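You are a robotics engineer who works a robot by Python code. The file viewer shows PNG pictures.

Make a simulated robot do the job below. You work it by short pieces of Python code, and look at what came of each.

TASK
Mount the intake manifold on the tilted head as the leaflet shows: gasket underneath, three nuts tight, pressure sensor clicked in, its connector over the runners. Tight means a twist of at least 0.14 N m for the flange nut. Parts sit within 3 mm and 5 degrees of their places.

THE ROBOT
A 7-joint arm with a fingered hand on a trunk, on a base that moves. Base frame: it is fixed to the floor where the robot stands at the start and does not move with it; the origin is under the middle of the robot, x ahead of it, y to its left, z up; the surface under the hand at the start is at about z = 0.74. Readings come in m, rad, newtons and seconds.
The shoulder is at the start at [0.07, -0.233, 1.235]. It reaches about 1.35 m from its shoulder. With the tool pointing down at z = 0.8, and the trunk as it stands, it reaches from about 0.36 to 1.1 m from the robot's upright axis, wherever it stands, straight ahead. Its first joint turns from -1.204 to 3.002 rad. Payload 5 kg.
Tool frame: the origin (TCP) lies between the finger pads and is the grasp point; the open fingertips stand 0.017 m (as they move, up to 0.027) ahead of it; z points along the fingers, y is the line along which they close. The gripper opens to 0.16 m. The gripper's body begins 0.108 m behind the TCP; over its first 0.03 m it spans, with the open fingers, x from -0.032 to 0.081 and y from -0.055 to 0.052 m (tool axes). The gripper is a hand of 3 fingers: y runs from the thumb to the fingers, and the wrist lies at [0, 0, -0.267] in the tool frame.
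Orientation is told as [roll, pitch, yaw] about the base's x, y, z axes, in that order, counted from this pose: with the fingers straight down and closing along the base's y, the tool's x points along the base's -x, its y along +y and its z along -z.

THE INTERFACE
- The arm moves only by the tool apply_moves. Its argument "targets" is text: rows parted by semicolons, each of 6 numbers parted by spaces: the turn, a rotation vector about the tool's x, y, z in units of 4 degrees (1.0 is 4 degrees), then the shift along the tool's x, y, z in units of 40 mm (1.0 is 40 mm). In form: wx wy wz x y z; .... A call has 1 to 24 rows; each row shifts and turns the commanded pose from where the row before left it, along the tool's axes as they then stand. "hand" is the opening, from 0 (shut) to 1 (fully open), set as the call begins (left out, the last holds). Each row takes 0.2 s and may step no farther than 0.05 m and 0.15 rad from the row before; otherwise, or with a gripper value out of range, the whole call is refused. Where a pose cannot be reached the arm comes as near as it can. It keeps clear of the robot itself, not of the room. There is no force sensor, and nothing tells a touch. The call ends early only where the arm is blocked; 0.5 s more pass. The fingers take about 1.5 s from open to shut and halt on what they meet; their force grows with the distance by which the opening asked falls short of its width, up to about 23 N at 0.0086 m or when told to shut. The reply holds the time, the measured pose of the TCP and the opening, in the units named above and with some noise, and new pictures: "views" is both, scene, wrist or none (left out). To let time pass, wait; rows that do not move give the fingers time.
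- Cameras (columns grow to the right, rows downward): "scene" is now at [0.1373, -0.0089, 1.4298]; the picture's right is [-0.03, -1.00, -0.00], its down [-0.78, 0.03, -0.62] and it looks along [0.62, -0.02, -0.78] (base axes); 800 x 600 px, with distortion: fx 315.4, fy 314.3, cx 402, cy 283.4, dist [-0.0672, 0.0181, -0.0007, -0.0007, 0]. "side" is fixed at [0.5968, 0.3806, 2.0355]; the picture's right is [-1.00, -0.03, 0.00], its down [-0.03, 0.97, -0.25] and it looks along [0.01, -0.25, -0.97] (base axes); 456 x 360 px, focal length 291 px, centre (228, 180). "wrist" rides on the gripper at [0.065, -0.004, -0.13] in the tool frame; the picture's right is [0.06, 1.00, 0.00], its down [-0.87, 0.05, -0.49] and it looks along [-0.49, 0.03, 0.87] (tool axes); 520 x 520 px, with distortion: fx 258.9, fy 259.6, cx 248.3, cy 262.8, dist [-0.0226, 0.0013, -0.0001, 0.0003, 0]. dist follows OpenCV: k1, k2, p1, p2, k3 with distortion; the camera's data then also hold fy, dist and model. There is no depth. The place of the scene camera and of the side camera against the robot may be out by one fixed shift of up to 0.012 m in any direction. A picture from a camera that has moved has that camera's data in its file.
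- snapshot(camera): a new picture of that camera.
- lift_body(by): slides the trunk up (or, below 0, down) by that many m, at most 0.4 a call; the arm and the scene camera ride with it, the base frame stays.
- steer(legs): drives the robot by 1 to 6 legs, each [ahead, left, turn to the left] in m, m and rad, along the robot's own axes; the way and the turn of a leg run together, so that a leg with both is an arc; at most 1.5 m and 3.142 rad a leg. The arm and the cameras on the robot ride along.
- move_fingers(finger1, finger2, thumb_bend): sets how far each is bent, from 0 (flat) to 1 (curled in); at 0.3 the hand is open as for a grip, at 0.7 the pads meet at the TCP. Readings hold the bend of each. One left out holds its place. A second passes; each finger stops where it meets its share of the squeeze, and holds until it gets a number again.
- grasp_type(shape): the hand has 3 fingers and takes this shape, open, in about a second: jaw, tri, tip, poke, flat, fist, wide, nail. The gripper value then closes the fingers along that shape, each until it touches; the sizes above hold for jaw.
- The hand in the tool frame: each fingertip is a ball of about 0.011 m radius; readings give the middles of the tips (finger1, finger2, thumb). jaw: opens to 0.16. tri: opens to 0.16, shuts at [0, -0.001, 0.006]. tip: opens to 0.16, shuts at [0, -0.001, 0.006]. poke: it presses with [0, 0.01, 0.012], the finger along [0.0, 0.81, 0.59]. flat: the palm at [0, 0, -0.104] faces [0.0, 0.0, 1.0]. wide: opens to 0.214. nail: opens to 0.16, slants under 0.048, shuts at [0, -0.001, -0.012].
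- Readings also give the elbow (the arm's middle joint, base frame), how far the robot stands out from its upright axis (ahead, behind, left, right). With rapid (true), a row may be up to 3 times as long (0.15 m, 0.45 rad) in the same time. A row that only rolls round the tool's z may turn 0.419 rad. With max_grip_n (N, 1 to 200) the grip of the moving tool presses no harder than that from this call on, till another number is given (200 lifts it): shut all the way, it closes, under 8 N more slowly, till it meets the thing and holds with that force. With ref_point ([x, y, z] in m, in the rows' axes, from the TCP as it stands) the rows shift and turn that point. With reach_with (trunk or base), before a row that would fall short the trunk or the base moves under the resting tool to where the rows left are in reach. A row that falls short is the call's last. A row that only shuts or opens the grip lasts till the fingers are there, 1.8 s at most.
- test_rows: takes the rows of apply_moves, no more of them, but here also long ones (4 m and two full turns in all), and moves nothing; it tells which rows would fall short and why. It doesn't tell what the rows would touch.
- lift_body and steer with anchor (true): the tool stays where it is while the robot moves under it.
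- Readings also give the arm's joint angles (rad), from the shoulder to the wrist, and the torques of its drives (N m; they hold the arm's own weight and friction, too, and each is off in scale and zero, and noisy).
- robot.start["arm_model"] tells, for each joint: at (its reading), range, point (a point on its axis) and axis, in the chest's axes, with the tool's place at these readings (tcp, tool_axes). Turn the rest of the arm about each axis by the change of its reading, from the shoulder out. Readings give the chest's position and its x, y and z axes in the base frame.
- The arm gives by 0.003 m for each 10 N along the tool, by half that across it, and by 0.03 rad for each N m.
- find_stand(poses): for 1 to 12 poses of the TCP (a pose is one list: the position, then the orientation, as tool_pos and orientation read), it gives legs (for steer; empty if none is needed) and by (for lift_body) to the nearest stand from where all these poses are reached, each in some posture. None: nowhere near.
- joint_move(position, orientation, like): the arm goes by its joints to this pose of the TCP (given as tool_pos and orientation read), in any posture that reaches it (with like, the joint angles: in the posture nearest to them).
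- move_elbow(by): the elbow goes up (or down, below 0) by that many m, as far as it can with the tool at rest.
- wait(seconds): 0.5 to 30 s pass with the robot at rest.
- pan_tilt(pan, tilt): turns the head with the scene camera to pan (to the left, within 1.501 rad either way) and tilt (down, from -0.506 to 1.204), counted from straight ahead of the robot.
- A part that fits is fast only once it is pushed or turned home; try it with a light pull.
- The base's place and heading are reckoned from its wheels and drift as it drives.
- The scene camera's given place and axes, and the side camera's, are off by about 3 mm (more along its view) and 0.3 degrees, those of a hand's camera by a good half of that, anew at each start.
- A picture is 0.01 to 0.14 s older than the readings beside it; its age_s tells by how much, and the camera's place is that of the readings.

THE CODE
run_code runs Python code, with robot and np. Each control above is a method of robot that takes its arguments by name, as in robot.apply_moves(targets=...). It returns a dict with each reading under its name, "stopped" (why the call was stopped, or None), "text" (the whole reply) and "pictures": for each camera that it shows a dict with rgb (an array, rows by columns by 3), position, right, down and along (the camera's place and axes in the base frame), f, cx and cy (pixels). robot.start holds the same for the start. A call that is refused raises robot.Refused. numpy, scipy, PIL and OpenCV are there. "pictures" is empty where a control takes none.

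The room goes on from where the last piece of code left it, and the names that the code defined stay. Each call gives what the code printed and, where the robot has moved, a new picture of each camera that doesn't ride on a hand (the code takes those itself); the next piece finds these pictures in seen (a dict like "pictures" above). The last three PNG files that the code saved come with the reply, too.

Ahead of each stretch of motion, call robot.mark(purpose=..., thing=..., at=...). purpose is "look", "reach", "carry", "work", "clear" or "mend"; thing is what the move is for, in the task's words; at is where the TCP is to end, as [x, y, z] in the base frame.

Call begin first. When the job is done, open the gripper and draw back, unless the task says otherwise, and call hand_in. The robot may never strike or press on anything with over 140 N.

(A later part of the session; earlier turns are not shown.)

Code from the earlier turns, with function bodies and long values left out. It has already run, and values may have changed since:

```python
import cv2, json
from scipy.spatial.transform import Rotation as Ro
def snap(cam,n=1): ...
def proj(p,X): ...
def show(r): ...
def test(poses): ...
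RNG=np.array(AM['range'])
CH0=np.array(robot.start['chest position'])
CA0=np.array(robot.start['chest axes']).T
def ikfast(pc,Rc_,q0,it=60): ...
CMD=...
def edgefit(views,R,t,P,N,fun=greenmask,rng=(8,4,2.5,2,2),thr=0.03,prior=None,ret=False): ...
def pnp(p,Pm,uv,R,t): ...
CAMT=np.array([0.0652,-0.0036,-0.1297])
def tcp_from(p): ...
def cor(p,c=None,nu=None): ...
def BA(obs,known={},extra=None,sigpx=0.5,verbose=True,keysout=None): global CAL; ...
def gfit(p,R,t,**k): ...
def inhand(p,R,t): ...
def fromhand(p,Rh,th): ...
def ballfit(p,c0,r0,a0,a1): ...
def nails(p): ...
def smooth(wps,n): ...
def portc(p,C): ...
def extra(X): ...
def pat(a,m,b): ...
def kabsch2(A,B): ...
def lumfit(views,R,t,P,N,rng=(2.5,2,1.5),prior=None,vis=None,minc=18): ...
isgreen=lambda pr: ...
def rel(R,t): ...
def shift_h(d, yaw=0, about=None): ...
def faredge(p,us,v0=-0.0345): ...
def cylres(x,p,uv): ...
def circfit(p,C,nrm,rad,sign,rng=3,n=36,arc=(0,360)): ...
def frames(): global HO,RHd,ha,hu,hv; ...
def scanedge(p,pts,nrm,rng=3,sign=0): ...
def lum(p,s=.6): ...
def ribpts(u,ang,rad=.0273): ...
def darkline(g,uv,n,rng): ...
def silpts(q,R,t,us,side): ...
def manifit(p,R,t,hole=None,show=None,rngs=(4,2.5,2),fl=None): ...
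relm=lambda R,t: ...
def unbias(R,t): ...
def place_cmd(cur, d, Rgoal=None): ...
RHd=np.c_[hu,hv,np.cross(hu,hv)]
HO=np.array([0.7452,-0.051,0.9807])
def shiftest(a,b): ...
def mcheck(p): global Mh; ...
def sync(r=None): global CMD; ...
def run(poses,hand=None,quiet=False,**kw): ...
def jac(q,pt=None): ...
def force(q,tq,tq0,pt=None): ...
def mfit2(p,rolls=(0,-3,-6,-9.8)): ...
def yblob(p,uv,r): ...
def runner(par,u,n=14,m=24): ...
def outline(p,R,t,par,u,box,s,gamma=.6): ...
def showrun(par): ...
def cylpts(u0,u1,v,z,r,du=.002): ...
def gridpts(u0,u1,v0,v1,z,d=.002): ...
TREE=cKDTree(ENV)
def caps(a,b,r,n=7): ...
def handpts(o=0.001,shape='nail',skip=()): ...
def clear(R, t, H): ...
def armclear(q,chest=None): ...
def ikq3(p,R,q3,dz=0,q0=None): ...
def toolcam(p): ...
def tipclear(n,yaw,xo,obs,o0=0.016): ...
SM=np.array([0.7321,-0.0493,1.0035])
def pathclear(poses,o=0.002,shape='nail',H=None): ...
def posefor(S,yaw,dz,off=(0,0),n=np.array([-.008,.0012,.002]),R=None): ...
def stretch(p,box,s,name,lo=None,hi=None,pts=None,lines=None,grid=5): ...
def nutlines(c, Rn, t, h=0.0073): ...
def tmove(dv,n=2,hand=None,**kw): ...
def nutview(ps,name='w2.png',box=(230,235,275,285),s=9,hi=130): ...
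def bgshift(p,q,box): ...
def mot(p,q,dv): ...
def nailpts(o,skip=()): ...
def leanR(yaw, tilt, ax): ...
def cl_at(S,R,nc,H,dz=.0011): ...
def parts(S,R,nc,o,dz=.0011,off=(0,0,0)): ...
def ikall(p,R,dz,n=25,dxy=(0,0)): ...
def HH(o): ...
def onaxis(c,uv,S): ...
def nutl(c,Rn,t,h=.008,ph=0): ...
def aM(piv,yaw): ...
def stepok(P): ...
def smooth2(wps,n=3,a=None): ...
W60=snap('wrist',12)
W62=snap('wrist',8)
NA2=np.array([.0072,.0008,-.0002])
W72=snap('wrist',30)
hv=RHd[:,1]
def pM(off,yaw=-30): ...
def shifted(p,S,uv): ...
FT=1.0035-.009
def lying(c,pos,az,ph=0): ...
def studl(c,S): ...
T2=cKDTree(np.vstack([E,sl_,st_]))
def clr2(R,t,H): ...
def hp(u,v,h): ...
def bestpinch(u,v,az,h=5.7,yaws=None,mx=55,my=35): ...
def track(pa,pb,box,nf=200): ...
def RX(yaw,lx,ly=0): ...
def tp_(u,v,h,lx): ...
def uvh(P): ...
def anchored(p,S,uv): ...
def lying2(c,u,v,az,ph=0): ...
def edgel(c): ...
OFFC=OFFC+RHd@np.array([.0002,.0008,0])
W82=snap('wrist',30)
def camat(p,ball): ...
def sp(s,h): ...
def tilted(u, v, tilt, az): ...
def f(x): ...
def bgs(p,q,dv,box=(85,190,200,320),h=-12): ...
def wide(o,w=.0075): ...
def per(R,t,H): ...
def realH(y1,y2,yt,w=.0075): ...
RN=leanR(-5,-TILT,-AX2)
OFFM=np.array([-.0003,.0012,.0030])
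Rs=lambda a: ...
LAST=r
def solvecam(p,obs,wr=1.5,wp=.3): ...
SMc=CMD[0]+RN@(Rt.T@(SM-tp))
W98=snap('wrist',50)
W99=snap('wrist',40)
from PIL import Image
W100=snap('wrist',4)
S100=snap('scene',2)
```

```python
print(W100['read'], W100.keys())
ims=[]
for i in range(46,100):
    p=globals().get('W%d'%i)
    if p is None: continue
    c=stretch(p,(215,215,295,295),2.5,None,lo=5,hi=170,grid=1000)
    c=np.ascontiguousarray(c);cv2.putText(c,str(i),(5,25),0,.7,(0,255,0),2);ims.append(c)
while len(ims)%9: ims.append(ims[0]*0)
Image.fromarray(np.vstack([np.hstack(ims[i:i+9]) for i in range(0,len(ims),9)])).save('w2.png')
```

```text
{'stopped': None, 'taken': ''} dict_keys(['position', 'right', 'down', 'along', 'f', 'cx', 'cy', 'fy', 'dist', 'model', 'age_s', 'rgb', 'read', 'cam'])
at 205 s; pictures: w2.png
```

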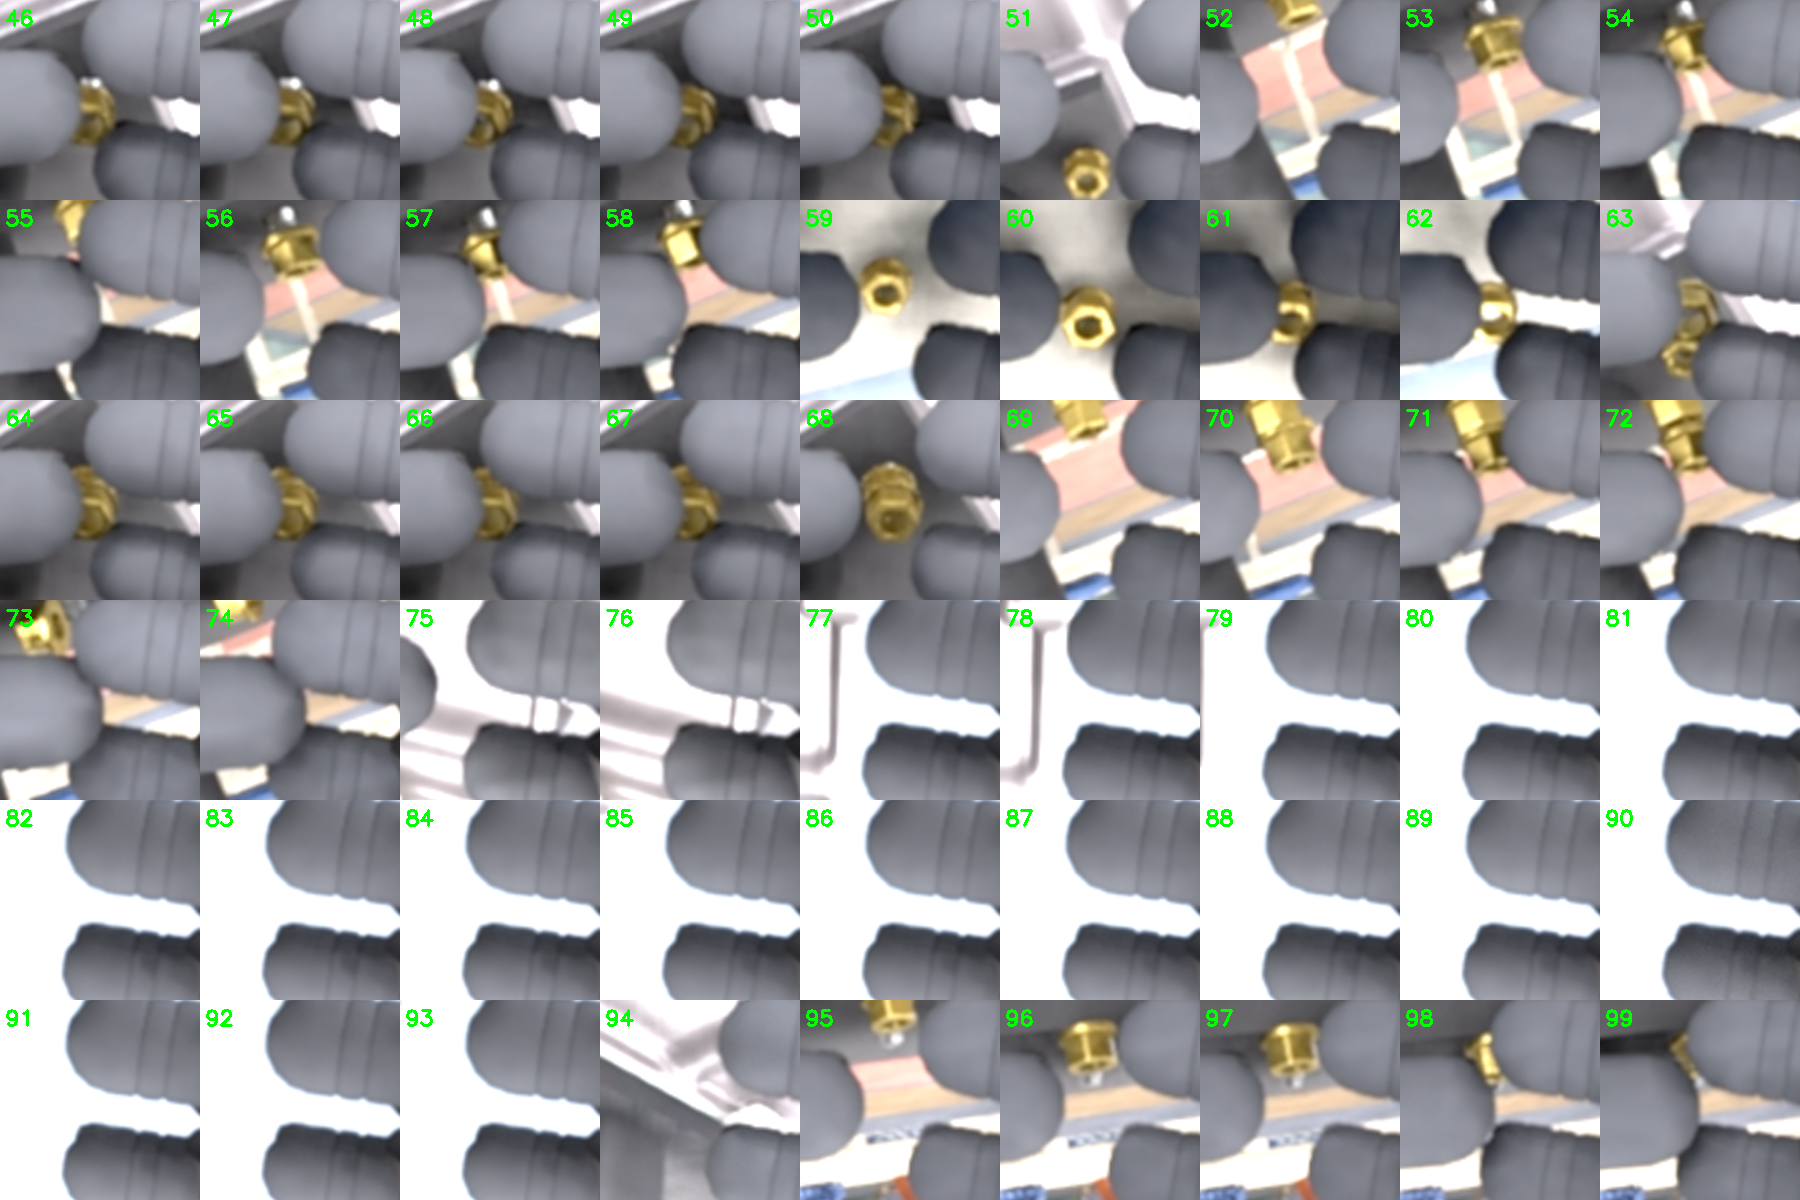

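```python
a=stretch(W82,(225,195,325,315),8,None,lo=10,hi=255)
b=stretch(W72,(205,195,305,315),8,None,lo=5,hi=200)
Image.fromarray(np.hstack([a,b])).save('w2.png')
a=stretch(W62,(205,205,305,315),8,None,lo=5,hi=230)
b=stretch(W60,(205,205,305,315),8,None,lo=5,hi=230)
Image.fromarray(np.hstack([a,b])).save('w.png')
print(RNG, OFFC, OFFM, SMc, NA2)
print(HO,RHd)
print(T2.data.shape,TREE.data.shape, T2.data.min(0),T2.data.max(0),TREE.data.min(0),TREE.data.max(0))
```

```text
[[-1.1519  2.9671]
 [-0.4014  2.5656]
 [-2.5656  2.5656]
 [ 0.0349  2.5133]
 [-1.4661  1.4661]
 [-2.0071  2.0071]
 [-3.002   3.002 ]] [-0.0013  0.0022  0.003 ] [-0.0003  0.0012  0.003 ] [ 0.7309 -0.0474  1.0054] [ 0.0072  0.0008 -0.0002]
[ 0.7452 -0.051   0.9807] [[-0.1123 -0.9937 -0.    ]
 [-0.9937  0.1123  0.    ]
 [ 0.      0.     -1.    ]]
(40360, 3) (40706, 3) [-0.23   -0.0673 -0.1367] [0.218  0.127  0.0218] [-0.23   -0.0673 -0.1367] [0.218 0.128 0.004]
at 205 s; pictures: w2.png, w.png
```

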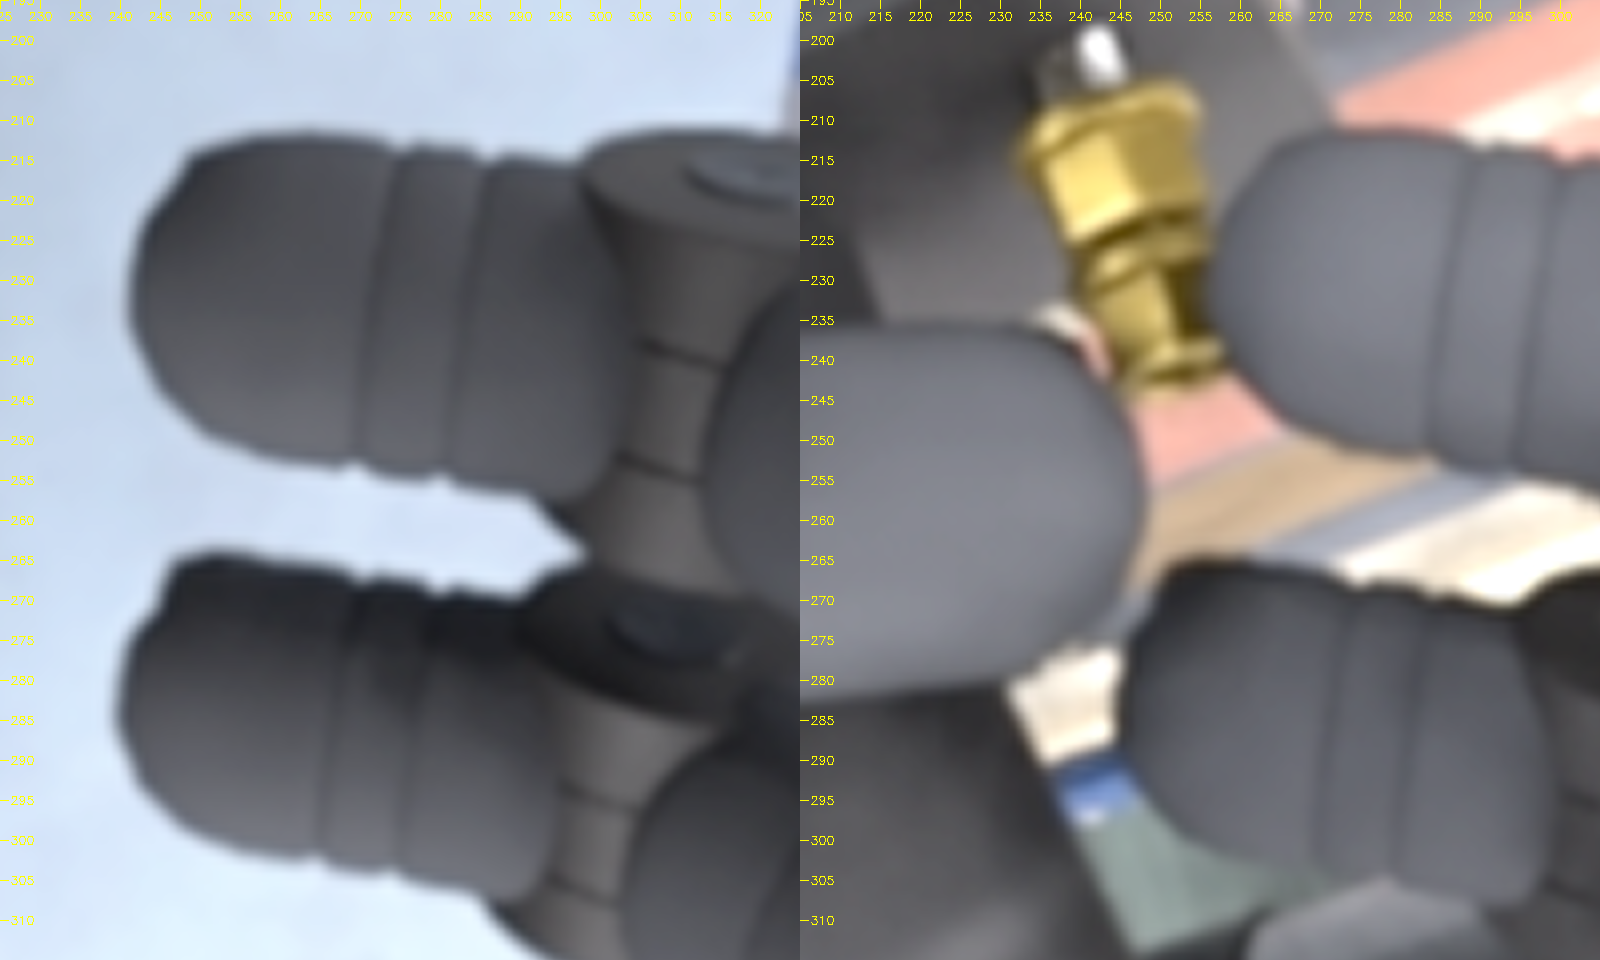

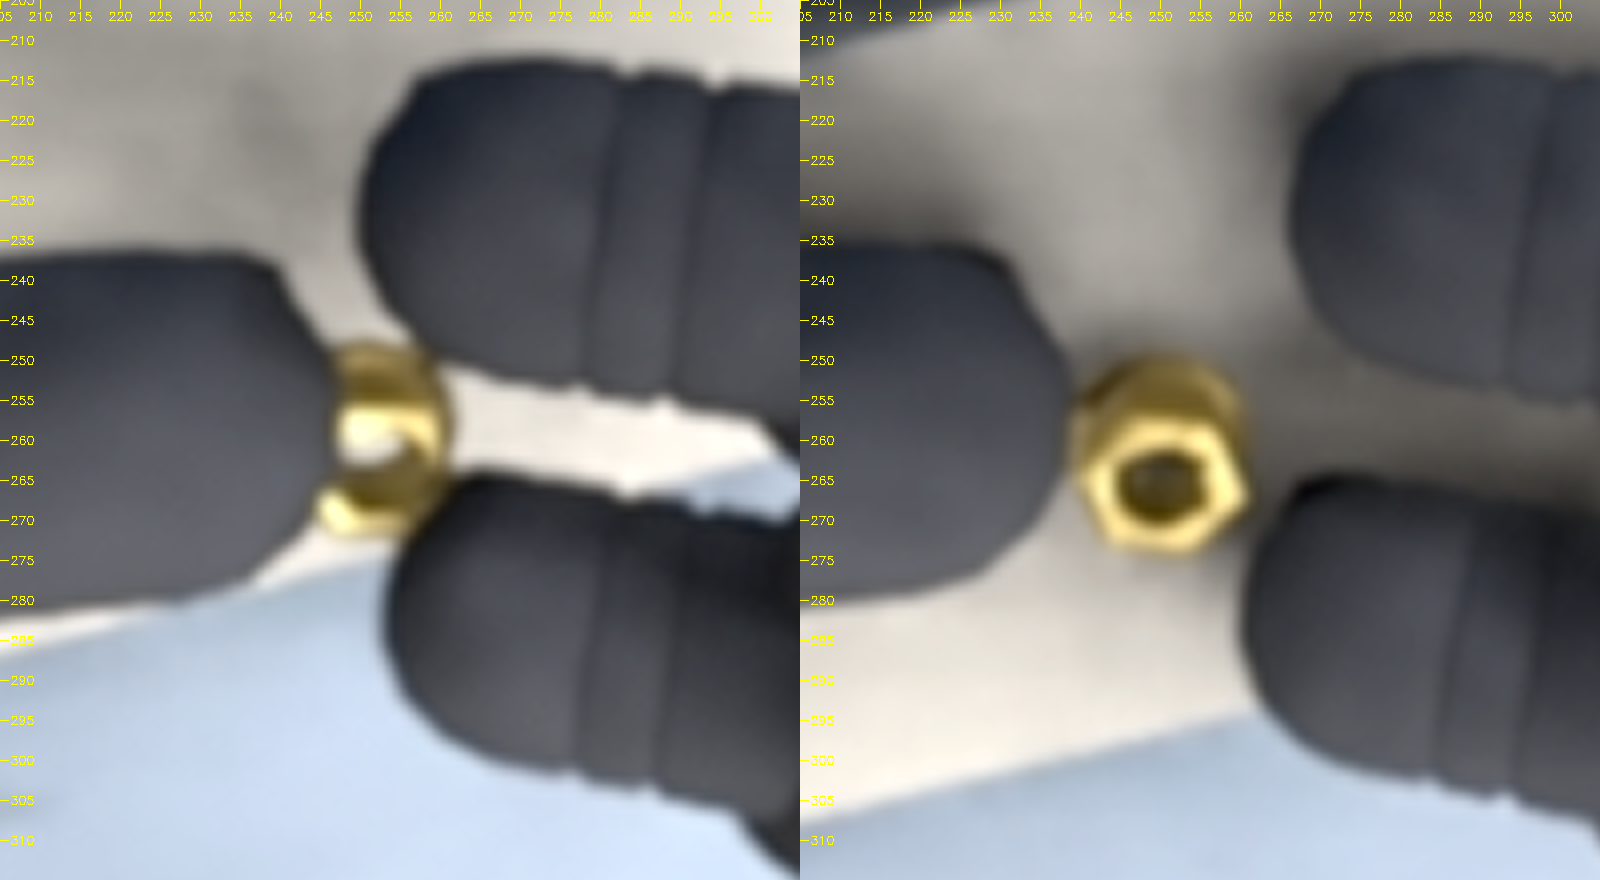

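```python
from scipy.spatial import cKDTree
D2=T2.data
hh_=-D2[:,2]*1e3-14.2
UP=cKDTree(D2[hh_>1.0]); LOW=cKDTree(D2[hh_<=1.0])
# profile of head in front of flange near u=0
m=(np.abs(D2[:,0])<0.01)
for v in range(20,130,6):
    k=m&(np.abs(D2[:,1]*1e3-v)<1.5)
    if k.any(): print(v, hh_[k].max().round(1),end=' | ')
print()
m=(np.abs(D2[:,0]-.053)<0.003)
for h in range(2,110,8):
    k=m&(np.abs(hh_-h)<2)
    if k.any(): print(h,(D2[k,1]*1e3).max().round(1),end=' | ')
print()
# show jaw-shape pictures with a small opening
ims=[]
for nm in ['W3','W4','W5','W6','W7','W8','W9','W10']:
    p=globals()[nm];c=np.ascontiguousarray(p['rgb'][130:450,90:450]);cv2.putText(c,nm,(5,25),0,.7,(0,255,0),2);ims.append(c)
Image.fromarray(np.vstack([np.hstack(ims[:4]),np.hstack(ims[4:])])).save('w.png')
```

```text
20 0.0 | 26 0.0 | 32 -18.2 | 44 -15.0 | 50 -16.5 | 56 -18.0 | 62 -19.5 | 68 -21.0 | 74 -22.5 | 80 -24.0 | 86 -25.5 | 92 -27.0 | 98 -28.5 | 104 -30.0 | 110 -31.5 | 116 -33.0 | 122 -34.5 | 128 -36.0 | 
2 28.0 | 10 17.0 | 18 16.6 | 26 15.8 | 34 14.5 | 42 12.3 | 50 10.1 | 58 6.4 | 66 2.0 | 74 -3.1 | 82 -10.7 | 90 -14.4 | 98 -17.6 | 106 -24.7 |
at 205 s; pictures: w.png
```

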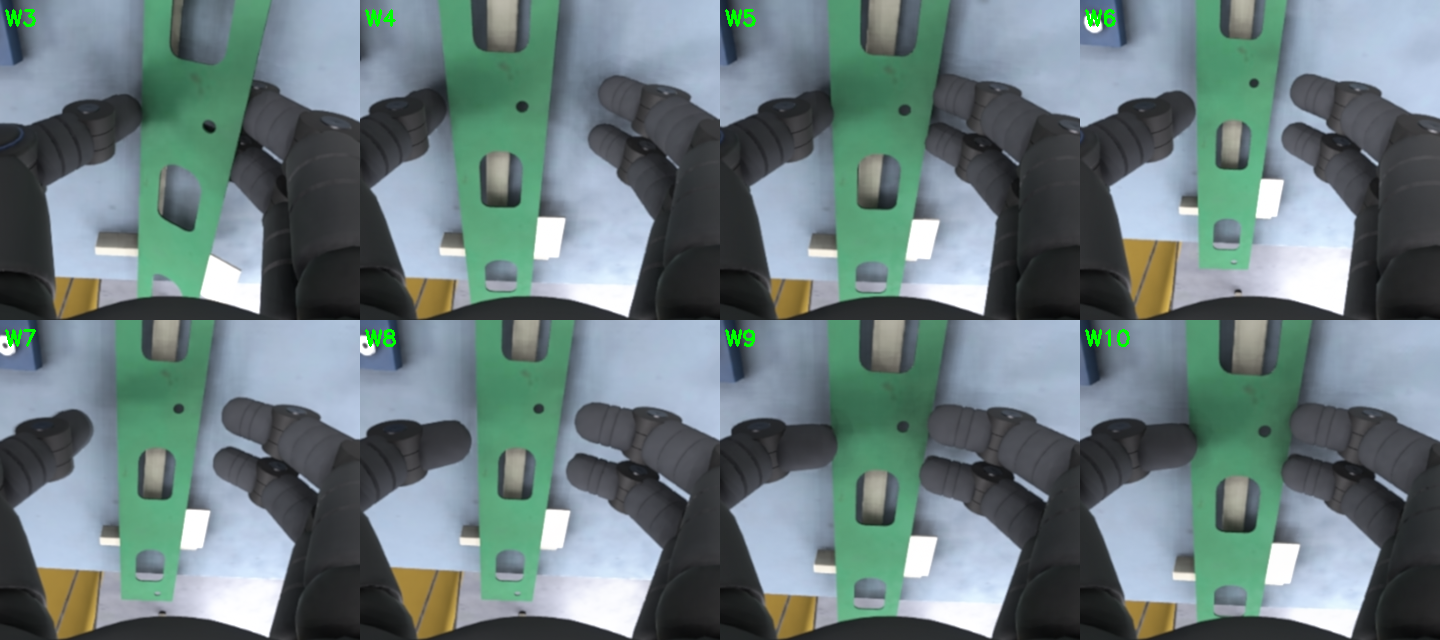

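```python
def HM(shape,o,o2=None):
    # returns Nx5 (x,y,z,r,part) ; part 0 f1 tip,1 f2,2 thumb tip,3 f1 rest,4 thumb rest,5 body
    P=[]
    for i,(x,sg,r) in enumerate(((.015,1,.0105),(-.015,1,.0105),(0,-1,.0118))):
        oo=o if (i!=1 or o2 is None) else o2
        y=oo/2+r
        if shape=='nail':
            z=-.012 if sg>0 else -.013
            J=[(y,z),(y+.0235,z-.008),(.059+oo*.27,-.052-oo*.15),(.038,-.112)];ny,nz=(-.006,.011) if sg>0 else (-.0065,.012)
        else:
            z=.006 if sg>0 else .005
            J=[(y,z),(y+(.018 if sg>0 else .012),z-.021),(.052+oo*.27,-.048),(.038,-.112)];ny,nz=(.0007,.0122) if sg>0 else (.003,.013)
        J=[np.array([x,sg*a,b]) for a,b in J]
        tip=[[*J[0],r]]+[[x+dx,sg*(y+ny),z+nz-.0007,.0007] for dx in(-.005,0,.005)]
        rest=np.vstack([caps(J[0],J[1],r,6)[1:],caps(J[1],J[2],r+.0015,9),caps(J[2],J[3],r+.002,10)])
        P+=[np.c_[tip,np.full(4,i)],np.c_[rest,np.full(len(rest),[3,1,4][i])]]
    B=handpts(o);B=B[B[:,2]<-.125];P.append(np.c_[B,np.full(len(B),5)])
    return np.vstack(P)
def balls(shape,o):
    return (np.array([.015,o/2+.0105,-.012 if shape=='nail' else .006]),np.array([0,-o/2-.0118,-.013 if shape=='nail' else .005]))
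def cl(tree,R,t,H):
    d,_=tree.query((H[:,:3]@R.T+t-HO)@RHd);d=(d-H[:,3])*1e3;i=d.argmin();return d[i],int(H[i,4])
def pinch(shape,R,uvn,back=0,oc=.005,oo=.012,gap=.3):
    f,tb=balls(shape,oc);e=(f-tb)/np.linalg.norm(f-tb);mid=((f-e*.0105)+(tb+e*.0118))/2
    n=np.cross(R@e,[0,0,1]);n/=np.linalg.norm(n);n*=np.sign(n@hv)
    Hc=HM(shape,oc,0);Ho=HM(shape,oo)
    t=hp(uvn[0],uvn[1],9)+n*back*1e-3-R@mid
    while min(cl(LOW,R,t,Hc)[0],cl(LOW,R,t,Ho)[0])<gap and t[2]<1.1: t=t+[0,0,.0003]
    hf=(R@f+t)[2]*1e3-FT*1e3;ht=(R@tb+t)[2]*1e3-FT*1e3
    return t,hf,ht,Hc,Ho,mid
res=[]
for shape in('nail','jaw'):
  for tilt in(20,30,40,50,60,70):
    for ax in(10,17,22,28,34):
      for yaw in range(-50,11,5):
        R=leanR(yaw,-tilt,-ax)
        t,hf,ht,Hc,Ho,mid=pinch(shape,R,(-.5,21))
        if max(hf-8,(ht-8)*10.5/11.8)>6: continue
        c1=cl(UP,R,t,Ho);t2=t+hp(0,13,7)-hp(-.5,21,0);c2=cl(UP,R,t2,HM(shape,.009))
        res.append((shape,tilt,ax,yaw,round(hf,1),round(ht,1),round(c1[0],1),c1[1],round(c2[0],1),c2[1]))
for shape in('nail','jaw'):
    rr=sorted([x for x in res if x[0]==shape],key=lambda x:-min(x[6],x[8]))
    for x in rr[:18]:print(x)
print(leanR(-5,-50,-17).round(3))
```

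```text
('nail', 20, 34, -25, np.float64(13.6), np.float64(13.6), np.float64(-10.8), 1, np.float64(-10.7), 3)
('nail', 40, 28, -50, np.float64(13.7), np.float64(14.7), np.float64(-10.9), 3, np.float64(-10.6), 3)
('nail', 20, 28, -20, np.float64(12.8), np.float64(13.9), np.float64(-11.0), 1, np.float64(-11.0), 1)
('nail', 30, 22, -25, np.float64(11.4), np.float64(14.1), np.float64(-10.8), 1, np.float64(-11.0), 1)
('nail', 40, 22, -20, np.float64(11.5), np.float64(14.6), np.float64(-10.0), 1, np.float64(-11.1), 1)
('nail', 20, 22, -40, np.float64(11.3), np.float64(13.5), np.float64(-11.2), 3, np.float64(-10.7), 1)
('nail', 40, 22, -30, np.float64(11.2), np.float64(14.3), np.float64(-10.6), 1, np.float64(-11.2), 1)
('nail', 40, 22, -25, np.float64(11.2), np.float64(14.3), np.float64(-10.6), 1, np.float64(-11.2), 1)
('nail', 50, 28, -50, np.float64(13.1), np.float64(14.1), np.float64(-11.0), 3, np.float64(-11.2), 3)
('nail', 20, 34, -30, np.float64(13.3), np.float64(13.3), np.float64(-10.4), 1, np.float64(-11.3), 1)
('nail', 40, 28, -40, np.float64(13.7), np.float64(14.7), np.float64(-10.5), 3, np.float64(-11.3), 3)
('nail', 50, 28, -45, np.float64(13.4), np.float64(14.4), np.float64(-10.6), 3, np.float64(-11.3), 3)
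('nail', 20, 28, -30, np.float64(13.4), np.float64(14.5), np.float64(-11.3), 1, np.float64(-11.4), 1)
('nail', 30, 28, -30, np.float64(13.1), np.float64(14.2), np.float64(-11.2), 1, np.float64(-11.4), 1)
('nail', 40, 22, -40, np.float64(11.2), np.float64(14.3), np.float64(-11.4), 1, np.float64(-11.0), 1)
('nail', 40, 22, -15, np.float64(11.5), np.float64(14.6), np.float64(-10.0), 1, np.float64(-11.4), 4)
('nail', 20, 22, -50, np.float64(11.3), np.float64(13.5), np.float64(-11.5), 1, np.float64(-11.3), 1)
('nail', 20, 34, -40, np.float64(13.3), np.float64(13.3), np.float64(-11.5), 1, np.float64(-11.2), 3)
('jaw', 70, 28, -35, np.float64(13.5), np.float64(14.3), np.float64(6.5), 2, np.float64(5.8), 2)
('jaw', 60, 28, -35, np.float64(13.2), np.float64(14.1), np.float64(6.5), 2, np.float64(5.1), 3)
('jaw', 50, 28, -30, np.float64(12.8), np.float64(13.8), np.float64(5.9), 2, np.float64(4.9), 4)
('jaw', 60, 28, -30, np.float64(13.2), np.float64(14.1), np.float64(5.9), 2, np.float64(4.9), 4)
('jaw', 70, 28, -30, np.float64(13.5), np.float64(14.3), np.float64(5.8), 2, np.float64(4.9), 4)
('jaw', 70, 28, -40, np.float64(13.5), np.float64(14.3), np.float64(6.7), 0, np.float64(4.1), 3)
('jaw', 60, 28, -25, np.float64(13.2), np.float64(14.1), np.float64(5.3), 2, np.float64(3.7), 4)
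('jaw', 70, 28, -25, np.float64(13.5), np.float64(14.3), np.float64(5.2), 2, np.float64(3.7), 4)
('jaw', 40, 28, -30, np.float64(13.4), np.float64(14.4), np.float64(3.6), 1, np.float64(3.1), 3)
('jaw', 50, 28, -35, np.float64(12.8), np.float64(13.8), np.float64(6.6), 2, np.float64(3.0), 3)
('jaw', 40, 28, -25, np.float64(12.5), np.float64(13.5), np.float64(3.5), 1, np.float64(2.9), 1)
('jaw', 60, 28, -40, np.float64(13.2), np.float64(14.1), np.float64(6.4), 0, np.float64(2.5), 3)
('jaw', 60, 28, -20, np.float64(13.2), np.float64(14.1), np.float64(4.6), 2, np.float64(2.1), 4)
('jaw', 70, 28, -20, np.float64(13.5), np.float64(14.3), np.float64(4.6), 2, np.float64(2.1), 4)
('jaw', 70, 28, -45, np.float64(13.5), np.float64(14.3), np.float64(5.9), 3, np.float64(1.4), 3)
('jaw', 40, 28, -35, np.float64(13.7), np.float64(14.7), np.float64(3.6), 1, np.float64(0.5), 3)
('jaw', 50, 28, -40, np.float64(13.7), np.float64(14.7), np.float64(4.6), 3, np.float64(0.4), 3)
('jaw', 60, 28, -15, np.float64(13.2), np.float64(14.1), np.float64(3.9), 2, np.float64(-0.2), 4)
[[-0.662 -0.015  0.749]
 [ 0.158  0.974  0.159]
 [-0.733  0.224 -0.643]]
at 205 s; pictures: none, as the robot has not moved
```

```python
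def balls2(shape,o,sx=-1):
    f,tb=balls(shape,o);f=f.copy();f[0]*=sx;return f,tb
def HM2(shape,o,o1=None):
    H=HM(shape,o,o1);k=H[:,4]!=5;H=H.copy();H[k,0]*=-1;return H   # active finger at -x
def pinch2(shape,R,uvn,back=0,oc=.004,oo=.012,gap=.3):
    f,tb=balls2(shape,oc);e=(f-tb)/np.linalg.norm(f-tb);mid=((f-e*.0105)+(tb+e*.0118))/2
    n=np.cross(R@e,[0,0,1]);n/=np.linalg.norm(n);n*=np.sign(n@hv)
    Hc=HM2(shape,oc,0);Ho=HM2(shape,oo)
    t=hp(uvn[0],uvn[1],9)+n*back*1e-3-R@mid
    while min(cl(LOW,R,t,Hc)[0],cl(LOW,R,t,Ho)[0])<gap and t[2]<1.1: t=t+[0,0,.0002]
    hf=(R@f+t)[2]*1e3-FT*1e3;ht=(R@tb+t)[2]*1e3-FT*1e3
    return t,hf,ht,Hc,Ho,mid
qn=np.array(LAST['joint angles'])
for tilt in(40,50,55,60,70):
    for ax in(25,28,31):
      for yaw in (-168,-163,-158,-153):
        R=leanR(yaw,tilt,ax)
        t,hf,ht,Hc,Ho,mid=pinch2('jaw',R,(-.5,21))
        c1=cl(UP,R,t,Ho);t2=t+hp(0,13,7)-hp(-.5,21,0);c2=cl(UP,R,t2,HM2('jaw',.009))
        if min(c1[0],c2[0])<2.5: continue
        q0=qn.copy();q0[6]=-.6
        pc=CA0.T@(t-CH0-[0,0,.2]);q,e=ikfast(pc,CA0.T@R,q0)
        cam=R@CAMT+t;los=hp(-.5,21,8)-cam
        print(tilt,ax,yaw,'h',round(hf,1),round(ht,1),'clr',round(c1[0],1),c1[1],round(c2[0],1),c2[1],'q',q.round(2),round(float(np.linalg.norm(e)),4),'los',round(np.degrees(np.arccos(-los[2]/np.linalg.norm(los)))))
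```

```text
40 28 -168 h 14.4 15.7 clr 4.7 1 3.3 1 q [ 1.93  0.1  -2.31  2.1  -1.22 -0.58 -1.36] 0.0 los 20
40 28 -163 h 14.4 15.7 clr 4.7 1 3.4 3 q [ 1.9   0.16 -2.28  2.12 -1.21 -0.65 -1.48] 0.0 los 20
40 31 -168 h 13.6 14.0 clr 5.6 1 2.9 4 q [ 1.94  0.06 -2.33  2.09 -1.23 -0.54 -1.34] 0.0 los 21
40 31 -163 h 14.2 14.6 clr 5.7 1 4.2 3 q [ 1.92  0.12 -2.3   2.11 -1.22 -0.61 -1.45] 0.0 los 21
50 25 -168 h 12.6 15.1 clr 6.7 2 4.1 4 q [ 1.93 -0.06 -2.44  2.14 -1.3  -0.74 -1.08] 0.0 los 26
50 25 -163 h 12.4 14.9 clr 6.3 0 4.7 3 q [ 1.91  0.02 -2.41  2.16 -1.28 -0.83 -1.21] 0.0 los 27
50 28 -168 h 12.8 14.1 clr 6.3 2 3.6 4 q [ 1.94 -0.09 -2.45  2.12 -1.31 -0.68 -1.08] 0.0 los 28
50 28 -163 h 13.2 14.5 clr 6.7 0 4.9 4 q [ 1.93 -0.03 -2.43  2.15 -1.29 -0.77 -1.18] 0.0 los 28
50 28 -158 h 13.6 14.9 clr 6.3 0 3.2 3 q [ 1.9   0.05 -2.39  2.17 -1.27 -0.86 -1.32] 0.0 los 28
50 31 -168 h 14.7 14.9 clr 6.2 2 3.2 4 q [ 1.95 -0.12 -2.45  2.1  -1.31 -0.63 -1.08] 0.0 los 29
50 31 -163 h 14.1 14.3 clr 6.8 2 4.6 4 q [ 1.94 -0.07 -2.44  2.13 -1.3  -0.72 -1.17] 0.0 los 29
50 31 -158 h 15.1 15.3 clr 7.0 0 4.8 3 q [ 1.92 -0.   -2.42  2.16 -1.28 -0.81 -1.28] 0.0 los 29
55 25 -168 h 11.8 14.4 clr 6.5 2 4.1 4 q [ 1.93 -0.17 -2.51  2.14 -1.36 -0.77 -0.91] 0.0 los 31
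55 25 -163 h 12.0 14.6 clr 6.3 0 5.3 2 q [ 1.92 -0.11 -2.5   2.16 -1.34 -0.87 -1.  ] 0.0 los 31
55 25 -158 h 11.8 14.4 clr 5.6 0 2.7 3 q [ 1.89 -0.02 -2.47  2.19 -1.32 -0.98 -1.15] 0.0 los 31
55 28 -168 h 12.8 14.1 clr 6.2 2 3.6 4 q [ 1.94 -0.2  -2.52  2.12 -1.36 -0.71 -0.92] 0.0 los 32
55 28 -163 h 13.6 14.9 clr 6.9 0 4.9 4 q [ 1.93 -0.15 -2.51  2.15 -1.35 -0.81 -0.99] 0.0 los 32
55 28 -158 h 13.6 14.9 clr 6.3 0 4.4 3 q [ 1.91 -0.08 -2.49  2.18 -1.33 -0.91 -1.11] 0.0 los 32
55 31 -168 h 15.0 15.0 clr 6.1 2 3.2 4 q [ 1.95 -0.22 -2.51  2.1  -1.37 -0.65 -0.93] 0.0 los 33
55 31 -163 h 14.2 14.2 clr 6.7 2 4.5 4 q [ 1.94 -0.18 -2.51  2.13 -1.36 -0.75 -1.  ] 0.0 los 33
55 31 -158 h 14.4 14.4 clr 6.8 0 5.6 2 q [ 1.92 -0.13 -2.51  2.16 -1.34 -0.85 -1.09] 0.0 los 33
55 31 -153 h 14.4 14.4 clr 6.2 0 3.1 3 q [ 1.9  -0.04 -2.48  2.18 -1.32 -0.95 -1.22] 0.0 los 33
60 25 -168 h 11.3 14.0 clr 6.4 2 4.1 4 q [ 1.9  -0.26 -2.57  2.13 -1.47 -0.79 -0.73] 0.0032 los 36
60 25 -163 h 11.3 14.0 clr 6.1 0 5.3 2 q [ 1.89 -0.21 -2.57  2.16 -1.47 -0.9  -0.79] 0.0032 los 36
60 25 -158 h 11.3 14.0 clr 5.5 0 3.7 3 q [ 1.88 -0.16 -2.57  2.18 -1.44 -1.01 -0.88] 0.0022 los 36
60 28 -168 h 13.0 14.3 clr 6.2 2 3.7 4 q [ 1.91 -0.28 -2.57  2.11 -1.46 -0.72 -0.76] 0.0022 los 36
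60 28 -163 h 13.0 14.3 clr 6.8 0 4.9 4 q [ 1.9  -0.24 -2.57  2.14 -1.47 -0.83 -0.8 ] 0.0031 los 36
60 28 -158 h 13.0 14.3 clr 6.2 0 5.2 3 q [ 1.89 -0.19 -2.57  2.17 -1.46 -0.94 -0.87] 0.0029 los 36
60 28 -153 h 13.0 14.3 clr 5.6 0 2.5 3 q [ 1.88 -0.14 -2.57  2.19 -1.42 -1.05 -0.98] 0.0013 los 36
60 31 -168 h 14.4 14.4 clr 5.9 2 3.1 4 q [ 1.92 -0.31 -2.57  2.09 -1.45 -0.66 -0.79] 0.0014 los 37
60 31 -163 h 14.4 14.4 clr 6.6 2 4.5 4 q [ 1.91 -0.27 -2.57  2.12 -1.46 -0.77 -0.83] 0.0025 los 37
60 31 -158 h 14.4 14.4 clr 6.9 0 5.6 2 q [ 1.9  -0.23 -2.57  2.15 -1.47 -0.87 -0.88] 0.003 los 37
60 31 -153 h 14.6 14.6 clr 6.4 0 4.4 3 q [ 1.89 -0.17 -2.57  2.18 -1.45 -0.98 -0.96] 0.0024 los 37
70 25 -168 h 11.5 14.2 clr 6.4 2 4.2 4 q [ 1.86 -0.4  -2.57  2.1  -1.47 -0.74 -0.4 ] 0.1227 los 45
70 25 -163 h 11.5 14.2 clr 6.2 0 5.3 2 q [ 1.86 -0.4  -2.57  2.14 -1.47 -0.84 -0.38] 0.1429 los 45
70 25 -158 h 11.5 14.2 clr 5.6 0 4.9 3 q [ 1.87 -0.4  -2.57  2.17 -1.47 -0.94 -0.36] 0.1663 los 45
70 28 -168 h 13.2 14.4 clr 6.1 2 3.7 4 q [ 1.87 -0.4  -2.57  2.08 -1.47 -0.68 -0.47] 0.1113 los 45
70 28 -163 h 13.2 14.4 clr 6.8 2 4.9 4 q [ 1.87 -0.4  -2.57  2.12 -1.47 -0.78 -0.45] 0.1295 los 45
70 28 -158 h 13.2 14.4 clr 6.4 0 5.8 2 q [ 1.87 -0.4  -2.57  2.15 -1.47 -0.87 -0.43] 0.1509 los 45
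70 28 -153 h 13.2 14.4 clr 5.8 0 4.2 3 q [ 1.87 -0.4  -2.57  2.18 -1.47 -0.98 -0.4 ] 0.1756 los 45
70 31 -168 h 14.7 14.4 clr 5.7 2 3.0 4 q [ 1.87 -0.4  -2.57  2.05 -1.47 -0.62 -0.53] 0.1014 los 46
70 31 -163 h 14.7 14.4 clr 6.4 2 4.4 4 q [ 1.87 -0.4  -2.57  2.09 -1.47 -0.72 -0.51] 0.1175 los 46
70 31 -158 h 14.7 14.4 clr 7.1 2 5.5 2 q [ 1.87 -0.4  -2.57  2.13 -1.47 -0.81 -0.49] 0.1369 los 46
70 31 -153 h 14.7 14.4 clr 6.6 0 5.5 3 q [ 1.87 -0.4  -2.57  2.16 -1.47 -0.91 -0.47] 0.1596 los 46
at 205 s; pictures: none, as the robot has not moved
```

```python
RM=leanR(-163,48,28)
p0,R0=CMD[0].copy(),CMD[1].copy()
w1=p0+hv*.022+[0,0,.022]
w2=hp(-3,68,58)+OFFC
P=smooth2([(w1,R0),(w2,RM)],12)
print(len(P),np.degrees(Ro.from_matrix(R0.T@RM).as_rotvec()).round(1))
Hn=HM('nail',0)
print([ (round(cl(UP,R,p-OFFC,Hn)[0]),round(cl(LOW,R,p-OFFC,Hn)[0])) for p,R in P])
print('open jaw',cl(UP,RM,w2-OFFC,HM('jaw',.16)),cl(LOW,RM,w2-OFFC,HM('jaw',.16)))
tB,hf,ht,Hc,Ho,midJ=pinch2('jaw',RM,(-.5,21));print(tB,hf,ht,midJ)
r=test(P[:23]+[(tB+OFFC,RM)] if len(P)<24 else P[1::2]+[P[-1],(tB+OFFC,RM)])
```

```text
22 [  4.9 -23.1 148.7]
[(8, 9), (26, 31), (31, 34), (39, 39), (46, 43), (48, 45), (50, 46), (51, 47), (53, 48), (55, 49), (57, 50), (59, 52), (60, 54), (61, 55), (61, 58), (61, 60), (61, 62), (62, 65), (62, 67), (63, 69), (62, 69), (62, 69)]
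open jaw (np.float64(32.57404822920333), 0) (np.float64(32.88347751055318), 2)
[ 0.7256 -0.0447  1.018 ] 13.960755037109152 15.296569629281635 [-0.0078 -0.0001  0.0055]
every row is in reach
fingertips at the last pose, as now bent (base frame): [[0.728, -0.046, 1.04], [0.707, -0.055, 1.02], [0.714, -0.033, 1.025]]
at 205 s; pictures: scene, side
```

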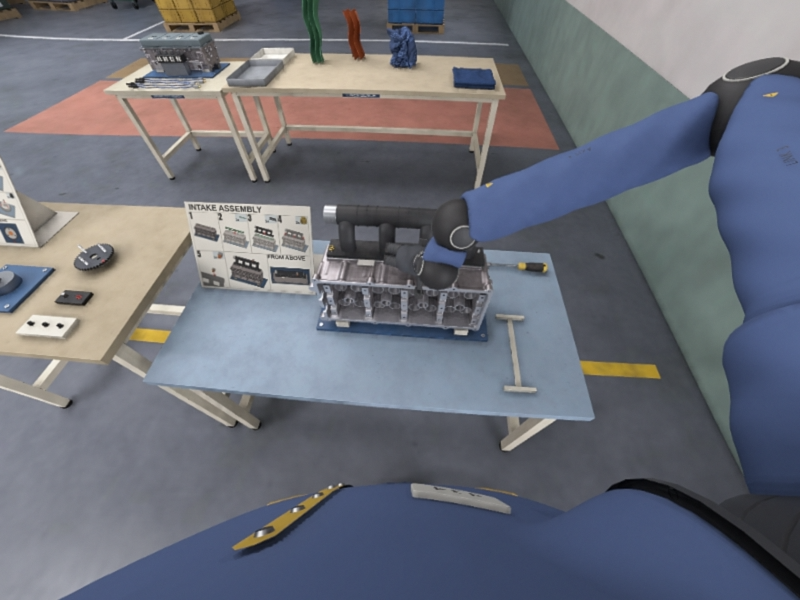

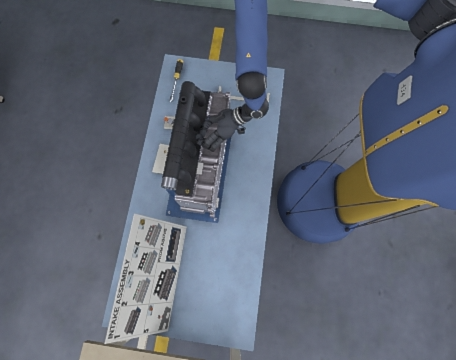

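```python
q=qn.copy()
for p,R in P:
    q,e=ikfast(CA0.T@(p-CH0-[0,0,.2]),CA0.T@R,q);print(q.round(2),round(float(np.linalg.norm(e)),4))
print(robot.start['arm_model'])
```

```text
[ 1.43  0.64 -1.82  2.24 -1.01 -1.13  1.4 ] 0.0
[ 1.53  0.59 -1.91  2.28 -1.11 -1.12  1.6 ] 0.0
[ 1.58  0.55 -1.97  2.29 -1.13 -1.13  1.79] 0.0
[ 1.65  0.48 -2.06  2.3  -1.17 -1.14  2.08] 0.0
[ 1.73  0.39 -2.17  2.31 -1.22 -1.14  2.41] 0.0
[ 1.8   0.28 -2.26  2.31 -1.27 -1.13  2.75] 0.0
[ 1.82  0.22 -2.28  2.31 -1.37 -1.12  3.  ] 0.0119
[ 1.77  0.21 -2.24  2.31 -1.47 -1.12  3.  ] 0.0765
[ 1.8   0.14 -2.29  2.31 -1.47 -1.1   3.  ] 0.1462
[ 1.83  0.08 -2.33  2.31 -1.47 -1.07  3.  ] 0.2116
[ 1.85  0.04 -2.36  2.31 -1.47 -1.04  3.  ] 0.271
[ 1.86  0.   -2.37  2.31 -1.47 -1.02  3.  ] 0.3253
[ 1.87 -0.02 -2.38  2.31 -1.47 -0.99  3.  ] 0.3752
[ 1.87 -0.03 -2.37  2.31 -1.47 -0.97  3.  ] 0.4214
[ 1.87 -0.04 -2.37  2.3  -1.47 -0.94  3.  ] 0.4645
[ 1.87 -0.03 -2.35  2.3  -1.47 -0.92  3.  ] 0.5045
[ 1.87 -0.03 -2.34  2.3  -1.47 -0.9   3.  ] 0.5433
[ 1.86 -0.01 -2.32  2.29 -1.47 -0.89  3.  ] 0.5805
[ 1.85  0.   -2.3   2.29 -1.47 -0.87  3.  ] 0.6164
[ 1.85  0.02 -2.28  2.29 -1.47 -0.86  3.  ] 0.641
[ 1.84  0.03 -2.27  2.29 -1.47 -0.86  3.  ] 0.6551
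[ 1.84  0.03 -2.26  2.29 -1.47 -0.86  3.  ] 0.6592
{'at': [-0.30316, 2.50175, 0.46618, 2.12372, -1.00514, 0.699, 1.13848], 'range': [[-1.15192, 2.96706], [-0.40143, 2.56563], [-2.56563, 2.56563], [0.03491, 2.51327], [-1.46608, 1.46608], [-2.00713, 2.00713], [-3.00197, 3.00197]], 'point': [[0.0663, -0.14, 0.0013], [0.0663, -0.228, 0.0017], [0.1063, -0.328, 0.1312], [0.2347, -0.5479, 0.4331], [0.5446, -0.2974, 0.2829], [0.6, -0.3234, 0.2113], [0.6003, -0.3238, 0.1563]], 'axis': [[0.0, -1.0, 0.0042], [-0.9553, 0.0013, 0.2957], [0.2372, -0.5938, 0.7688], [-0.2716, 0.7193, 0.6394], [0.6917, -0.316, 0.6493], [0.4193, 0.9078, -0.0049], [0.005, -0.0077, -1.0]], 'slides': [False, False, False, False, False, False, False], 'tcp': [0.6013, -0.3254, -0.0554], 'tool_axes': [[-1.0, 0.0003, -0.005], [0.0004, 1.0, -0.0077], [0.005, -0.0077, -1.0]]}
at 205 s; pictures: none, as the robot has not moved
```

```python
def Rz(a): return Ro.from_rotvec([0,0,a]).as_matrix()
def alignz(R0,R1):
    ax=np.cross(R0[:,2],R1[:,2]);an=np.arcsin(np.linalg.norm(ax));Ra=Ro.from_rotvec(ax/np.linalg.norm(ax)*an).as_matrix()@R0
    M=Ra.T@R1;return Ra,np.arctan2(M[1,0],M[0,0])
Ra,roll=alignz(R0,RM);roll-=2*np.pi;print(roll)
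pre=-.62
P1=smooth2([(p0+hv*.016+[0,0,.016],R0),(w2,Ra@Rz(pre))],7,a=.2)
rest=roll-pre;wts=np.array([.6,.9,1,1,1,1,1,.9,.6]);cs=np.cumsum(wts)/wts.sum()*rest
P2=[(w2,Ra@Rz(pre+c)) for c in cs];print(len(P1),np.diff(cs).round(2))
P=P1+P2
print([ (round(cl(UP,R,p-OFFC,Hn)[0]),round(cl(LOW,R,p-OFFC,Hn)[0])) for p,R in P])
r=test(P)
if 'every row is in reach' in r['text']:
    robot.mark(purpose='mend',thing='nut for the middle stud',at=w2.tolist())
    r=run(P)
    if not r['stopped']:
        LAST=robot.grasp_type(shape='jaw');show(LAST)
        W101=snap('wrist',4)
        Image.fromarray(W101['rgb']).resize((1040,1040),Image.LANCZOS).save('w.png')
```

```text
-3.6615660448252596
7 [-0.34 -0.38 -0.38 -0.38 -0.38 -0.38 -0.34 -0.23]
[(16, 19), (30, 38), (42, 50), (51, 59), (58, 64), (60, 64), (60, 64), (60, 62), (61, 61), (62, 62), (61, 61), (58, 62), (58, 66), (61, 66), (62, 68), (62, 69)]
every row is in reach
fingertips at the last pose, as now bent (base frame): [[0.68, -0.041, 1.075], [0.659, -0.051, 1.055], [0.666, -0.029, 1.059]]
t 208.9 pos [0.678, -0.0404, 1.0532] ori [  27.44   41.2  -152.46] w 0.0001 stopped None
  err mm [ 1.4 -2.2 -2.7] deg [ 0.15 -0.13  0.13] q [2.072, -0.152, -2.457, 2.281, -1.225, -0.672, -1.026]
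  tips [[0.0148, 0.0089, -0.011], [-0.0154, 0.0077, -0.0125], [0.0007, -0.01, -0.0145]] tq [42.03, 8.25, 7.39, 0.77, -2.01, -0.5, 0.14]
t 209.8 pos [0.678, -0.0404, 1.0532] ori [  27.44   41.2  -152.46] w 0.1599 stopped None
  err mm [ 1.4 -2.2 -2.7] deg [ 0.15 -0.13  0.13] q [2.072, -0.152, -2.457, 2.281, -1.225, -0.672, -1.026]
  tips [[0.0157, 0.0888, 0.007], [-0.0146, 0.0888, 0.0065], [-0.0004, -0.0887, 0.006]] tq [42.73, 7.63, 7.0, 0.97, -2.15, -0.5, 0.08]
at 210 s; pictures: scene, side, w.png
```

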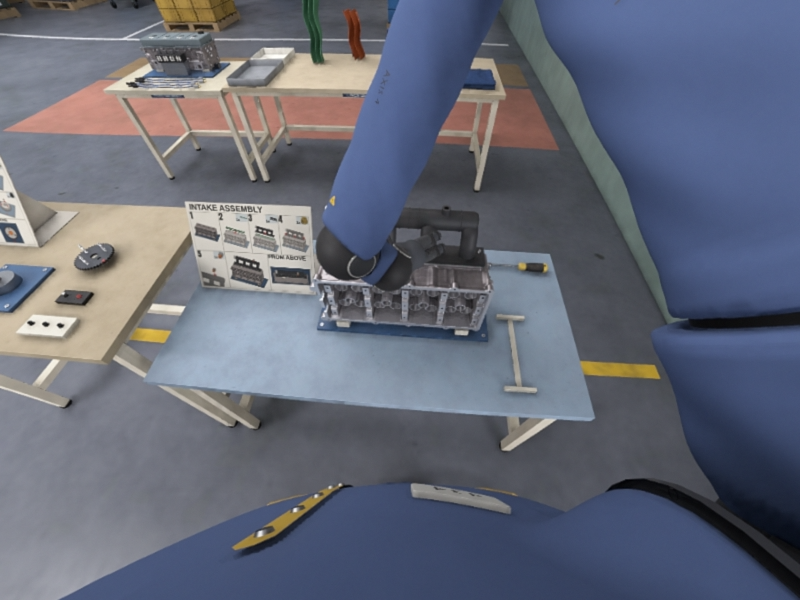

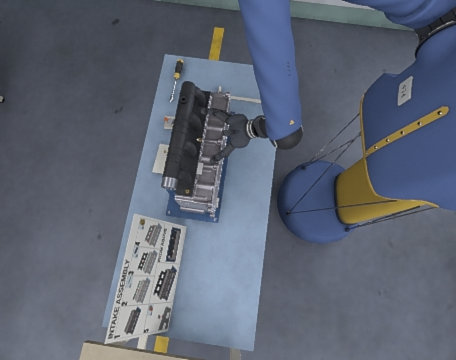

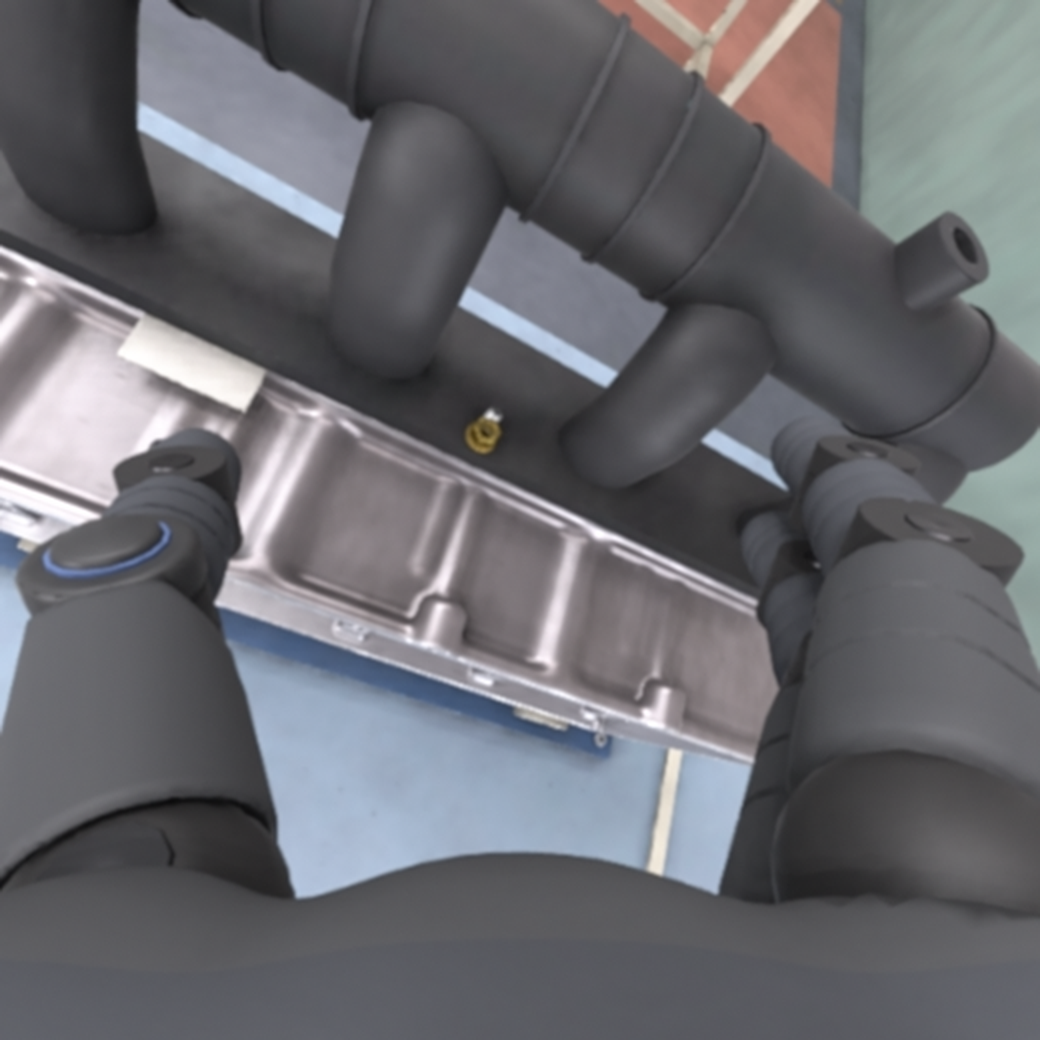

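```python
c=cor(W101)
print(proj(c,SM),uvh(SM),uvh(c['position']))
stretch(W101,(225,195,265,235),22,'w2.png',lo=10,hi=200,lines=nutl(c,np.eye(3),hp(-.5,21,0))+studl(c,SM))
stretch(W101,(225,195,265,235),22,'w.png',lo=10,hi=200)
```

```text
[247.8906 206.6687] [-0.2 13.2  8.6] [-41.2 126.6 186.4]
at 210 s; pictures: w2.png, w.png
```

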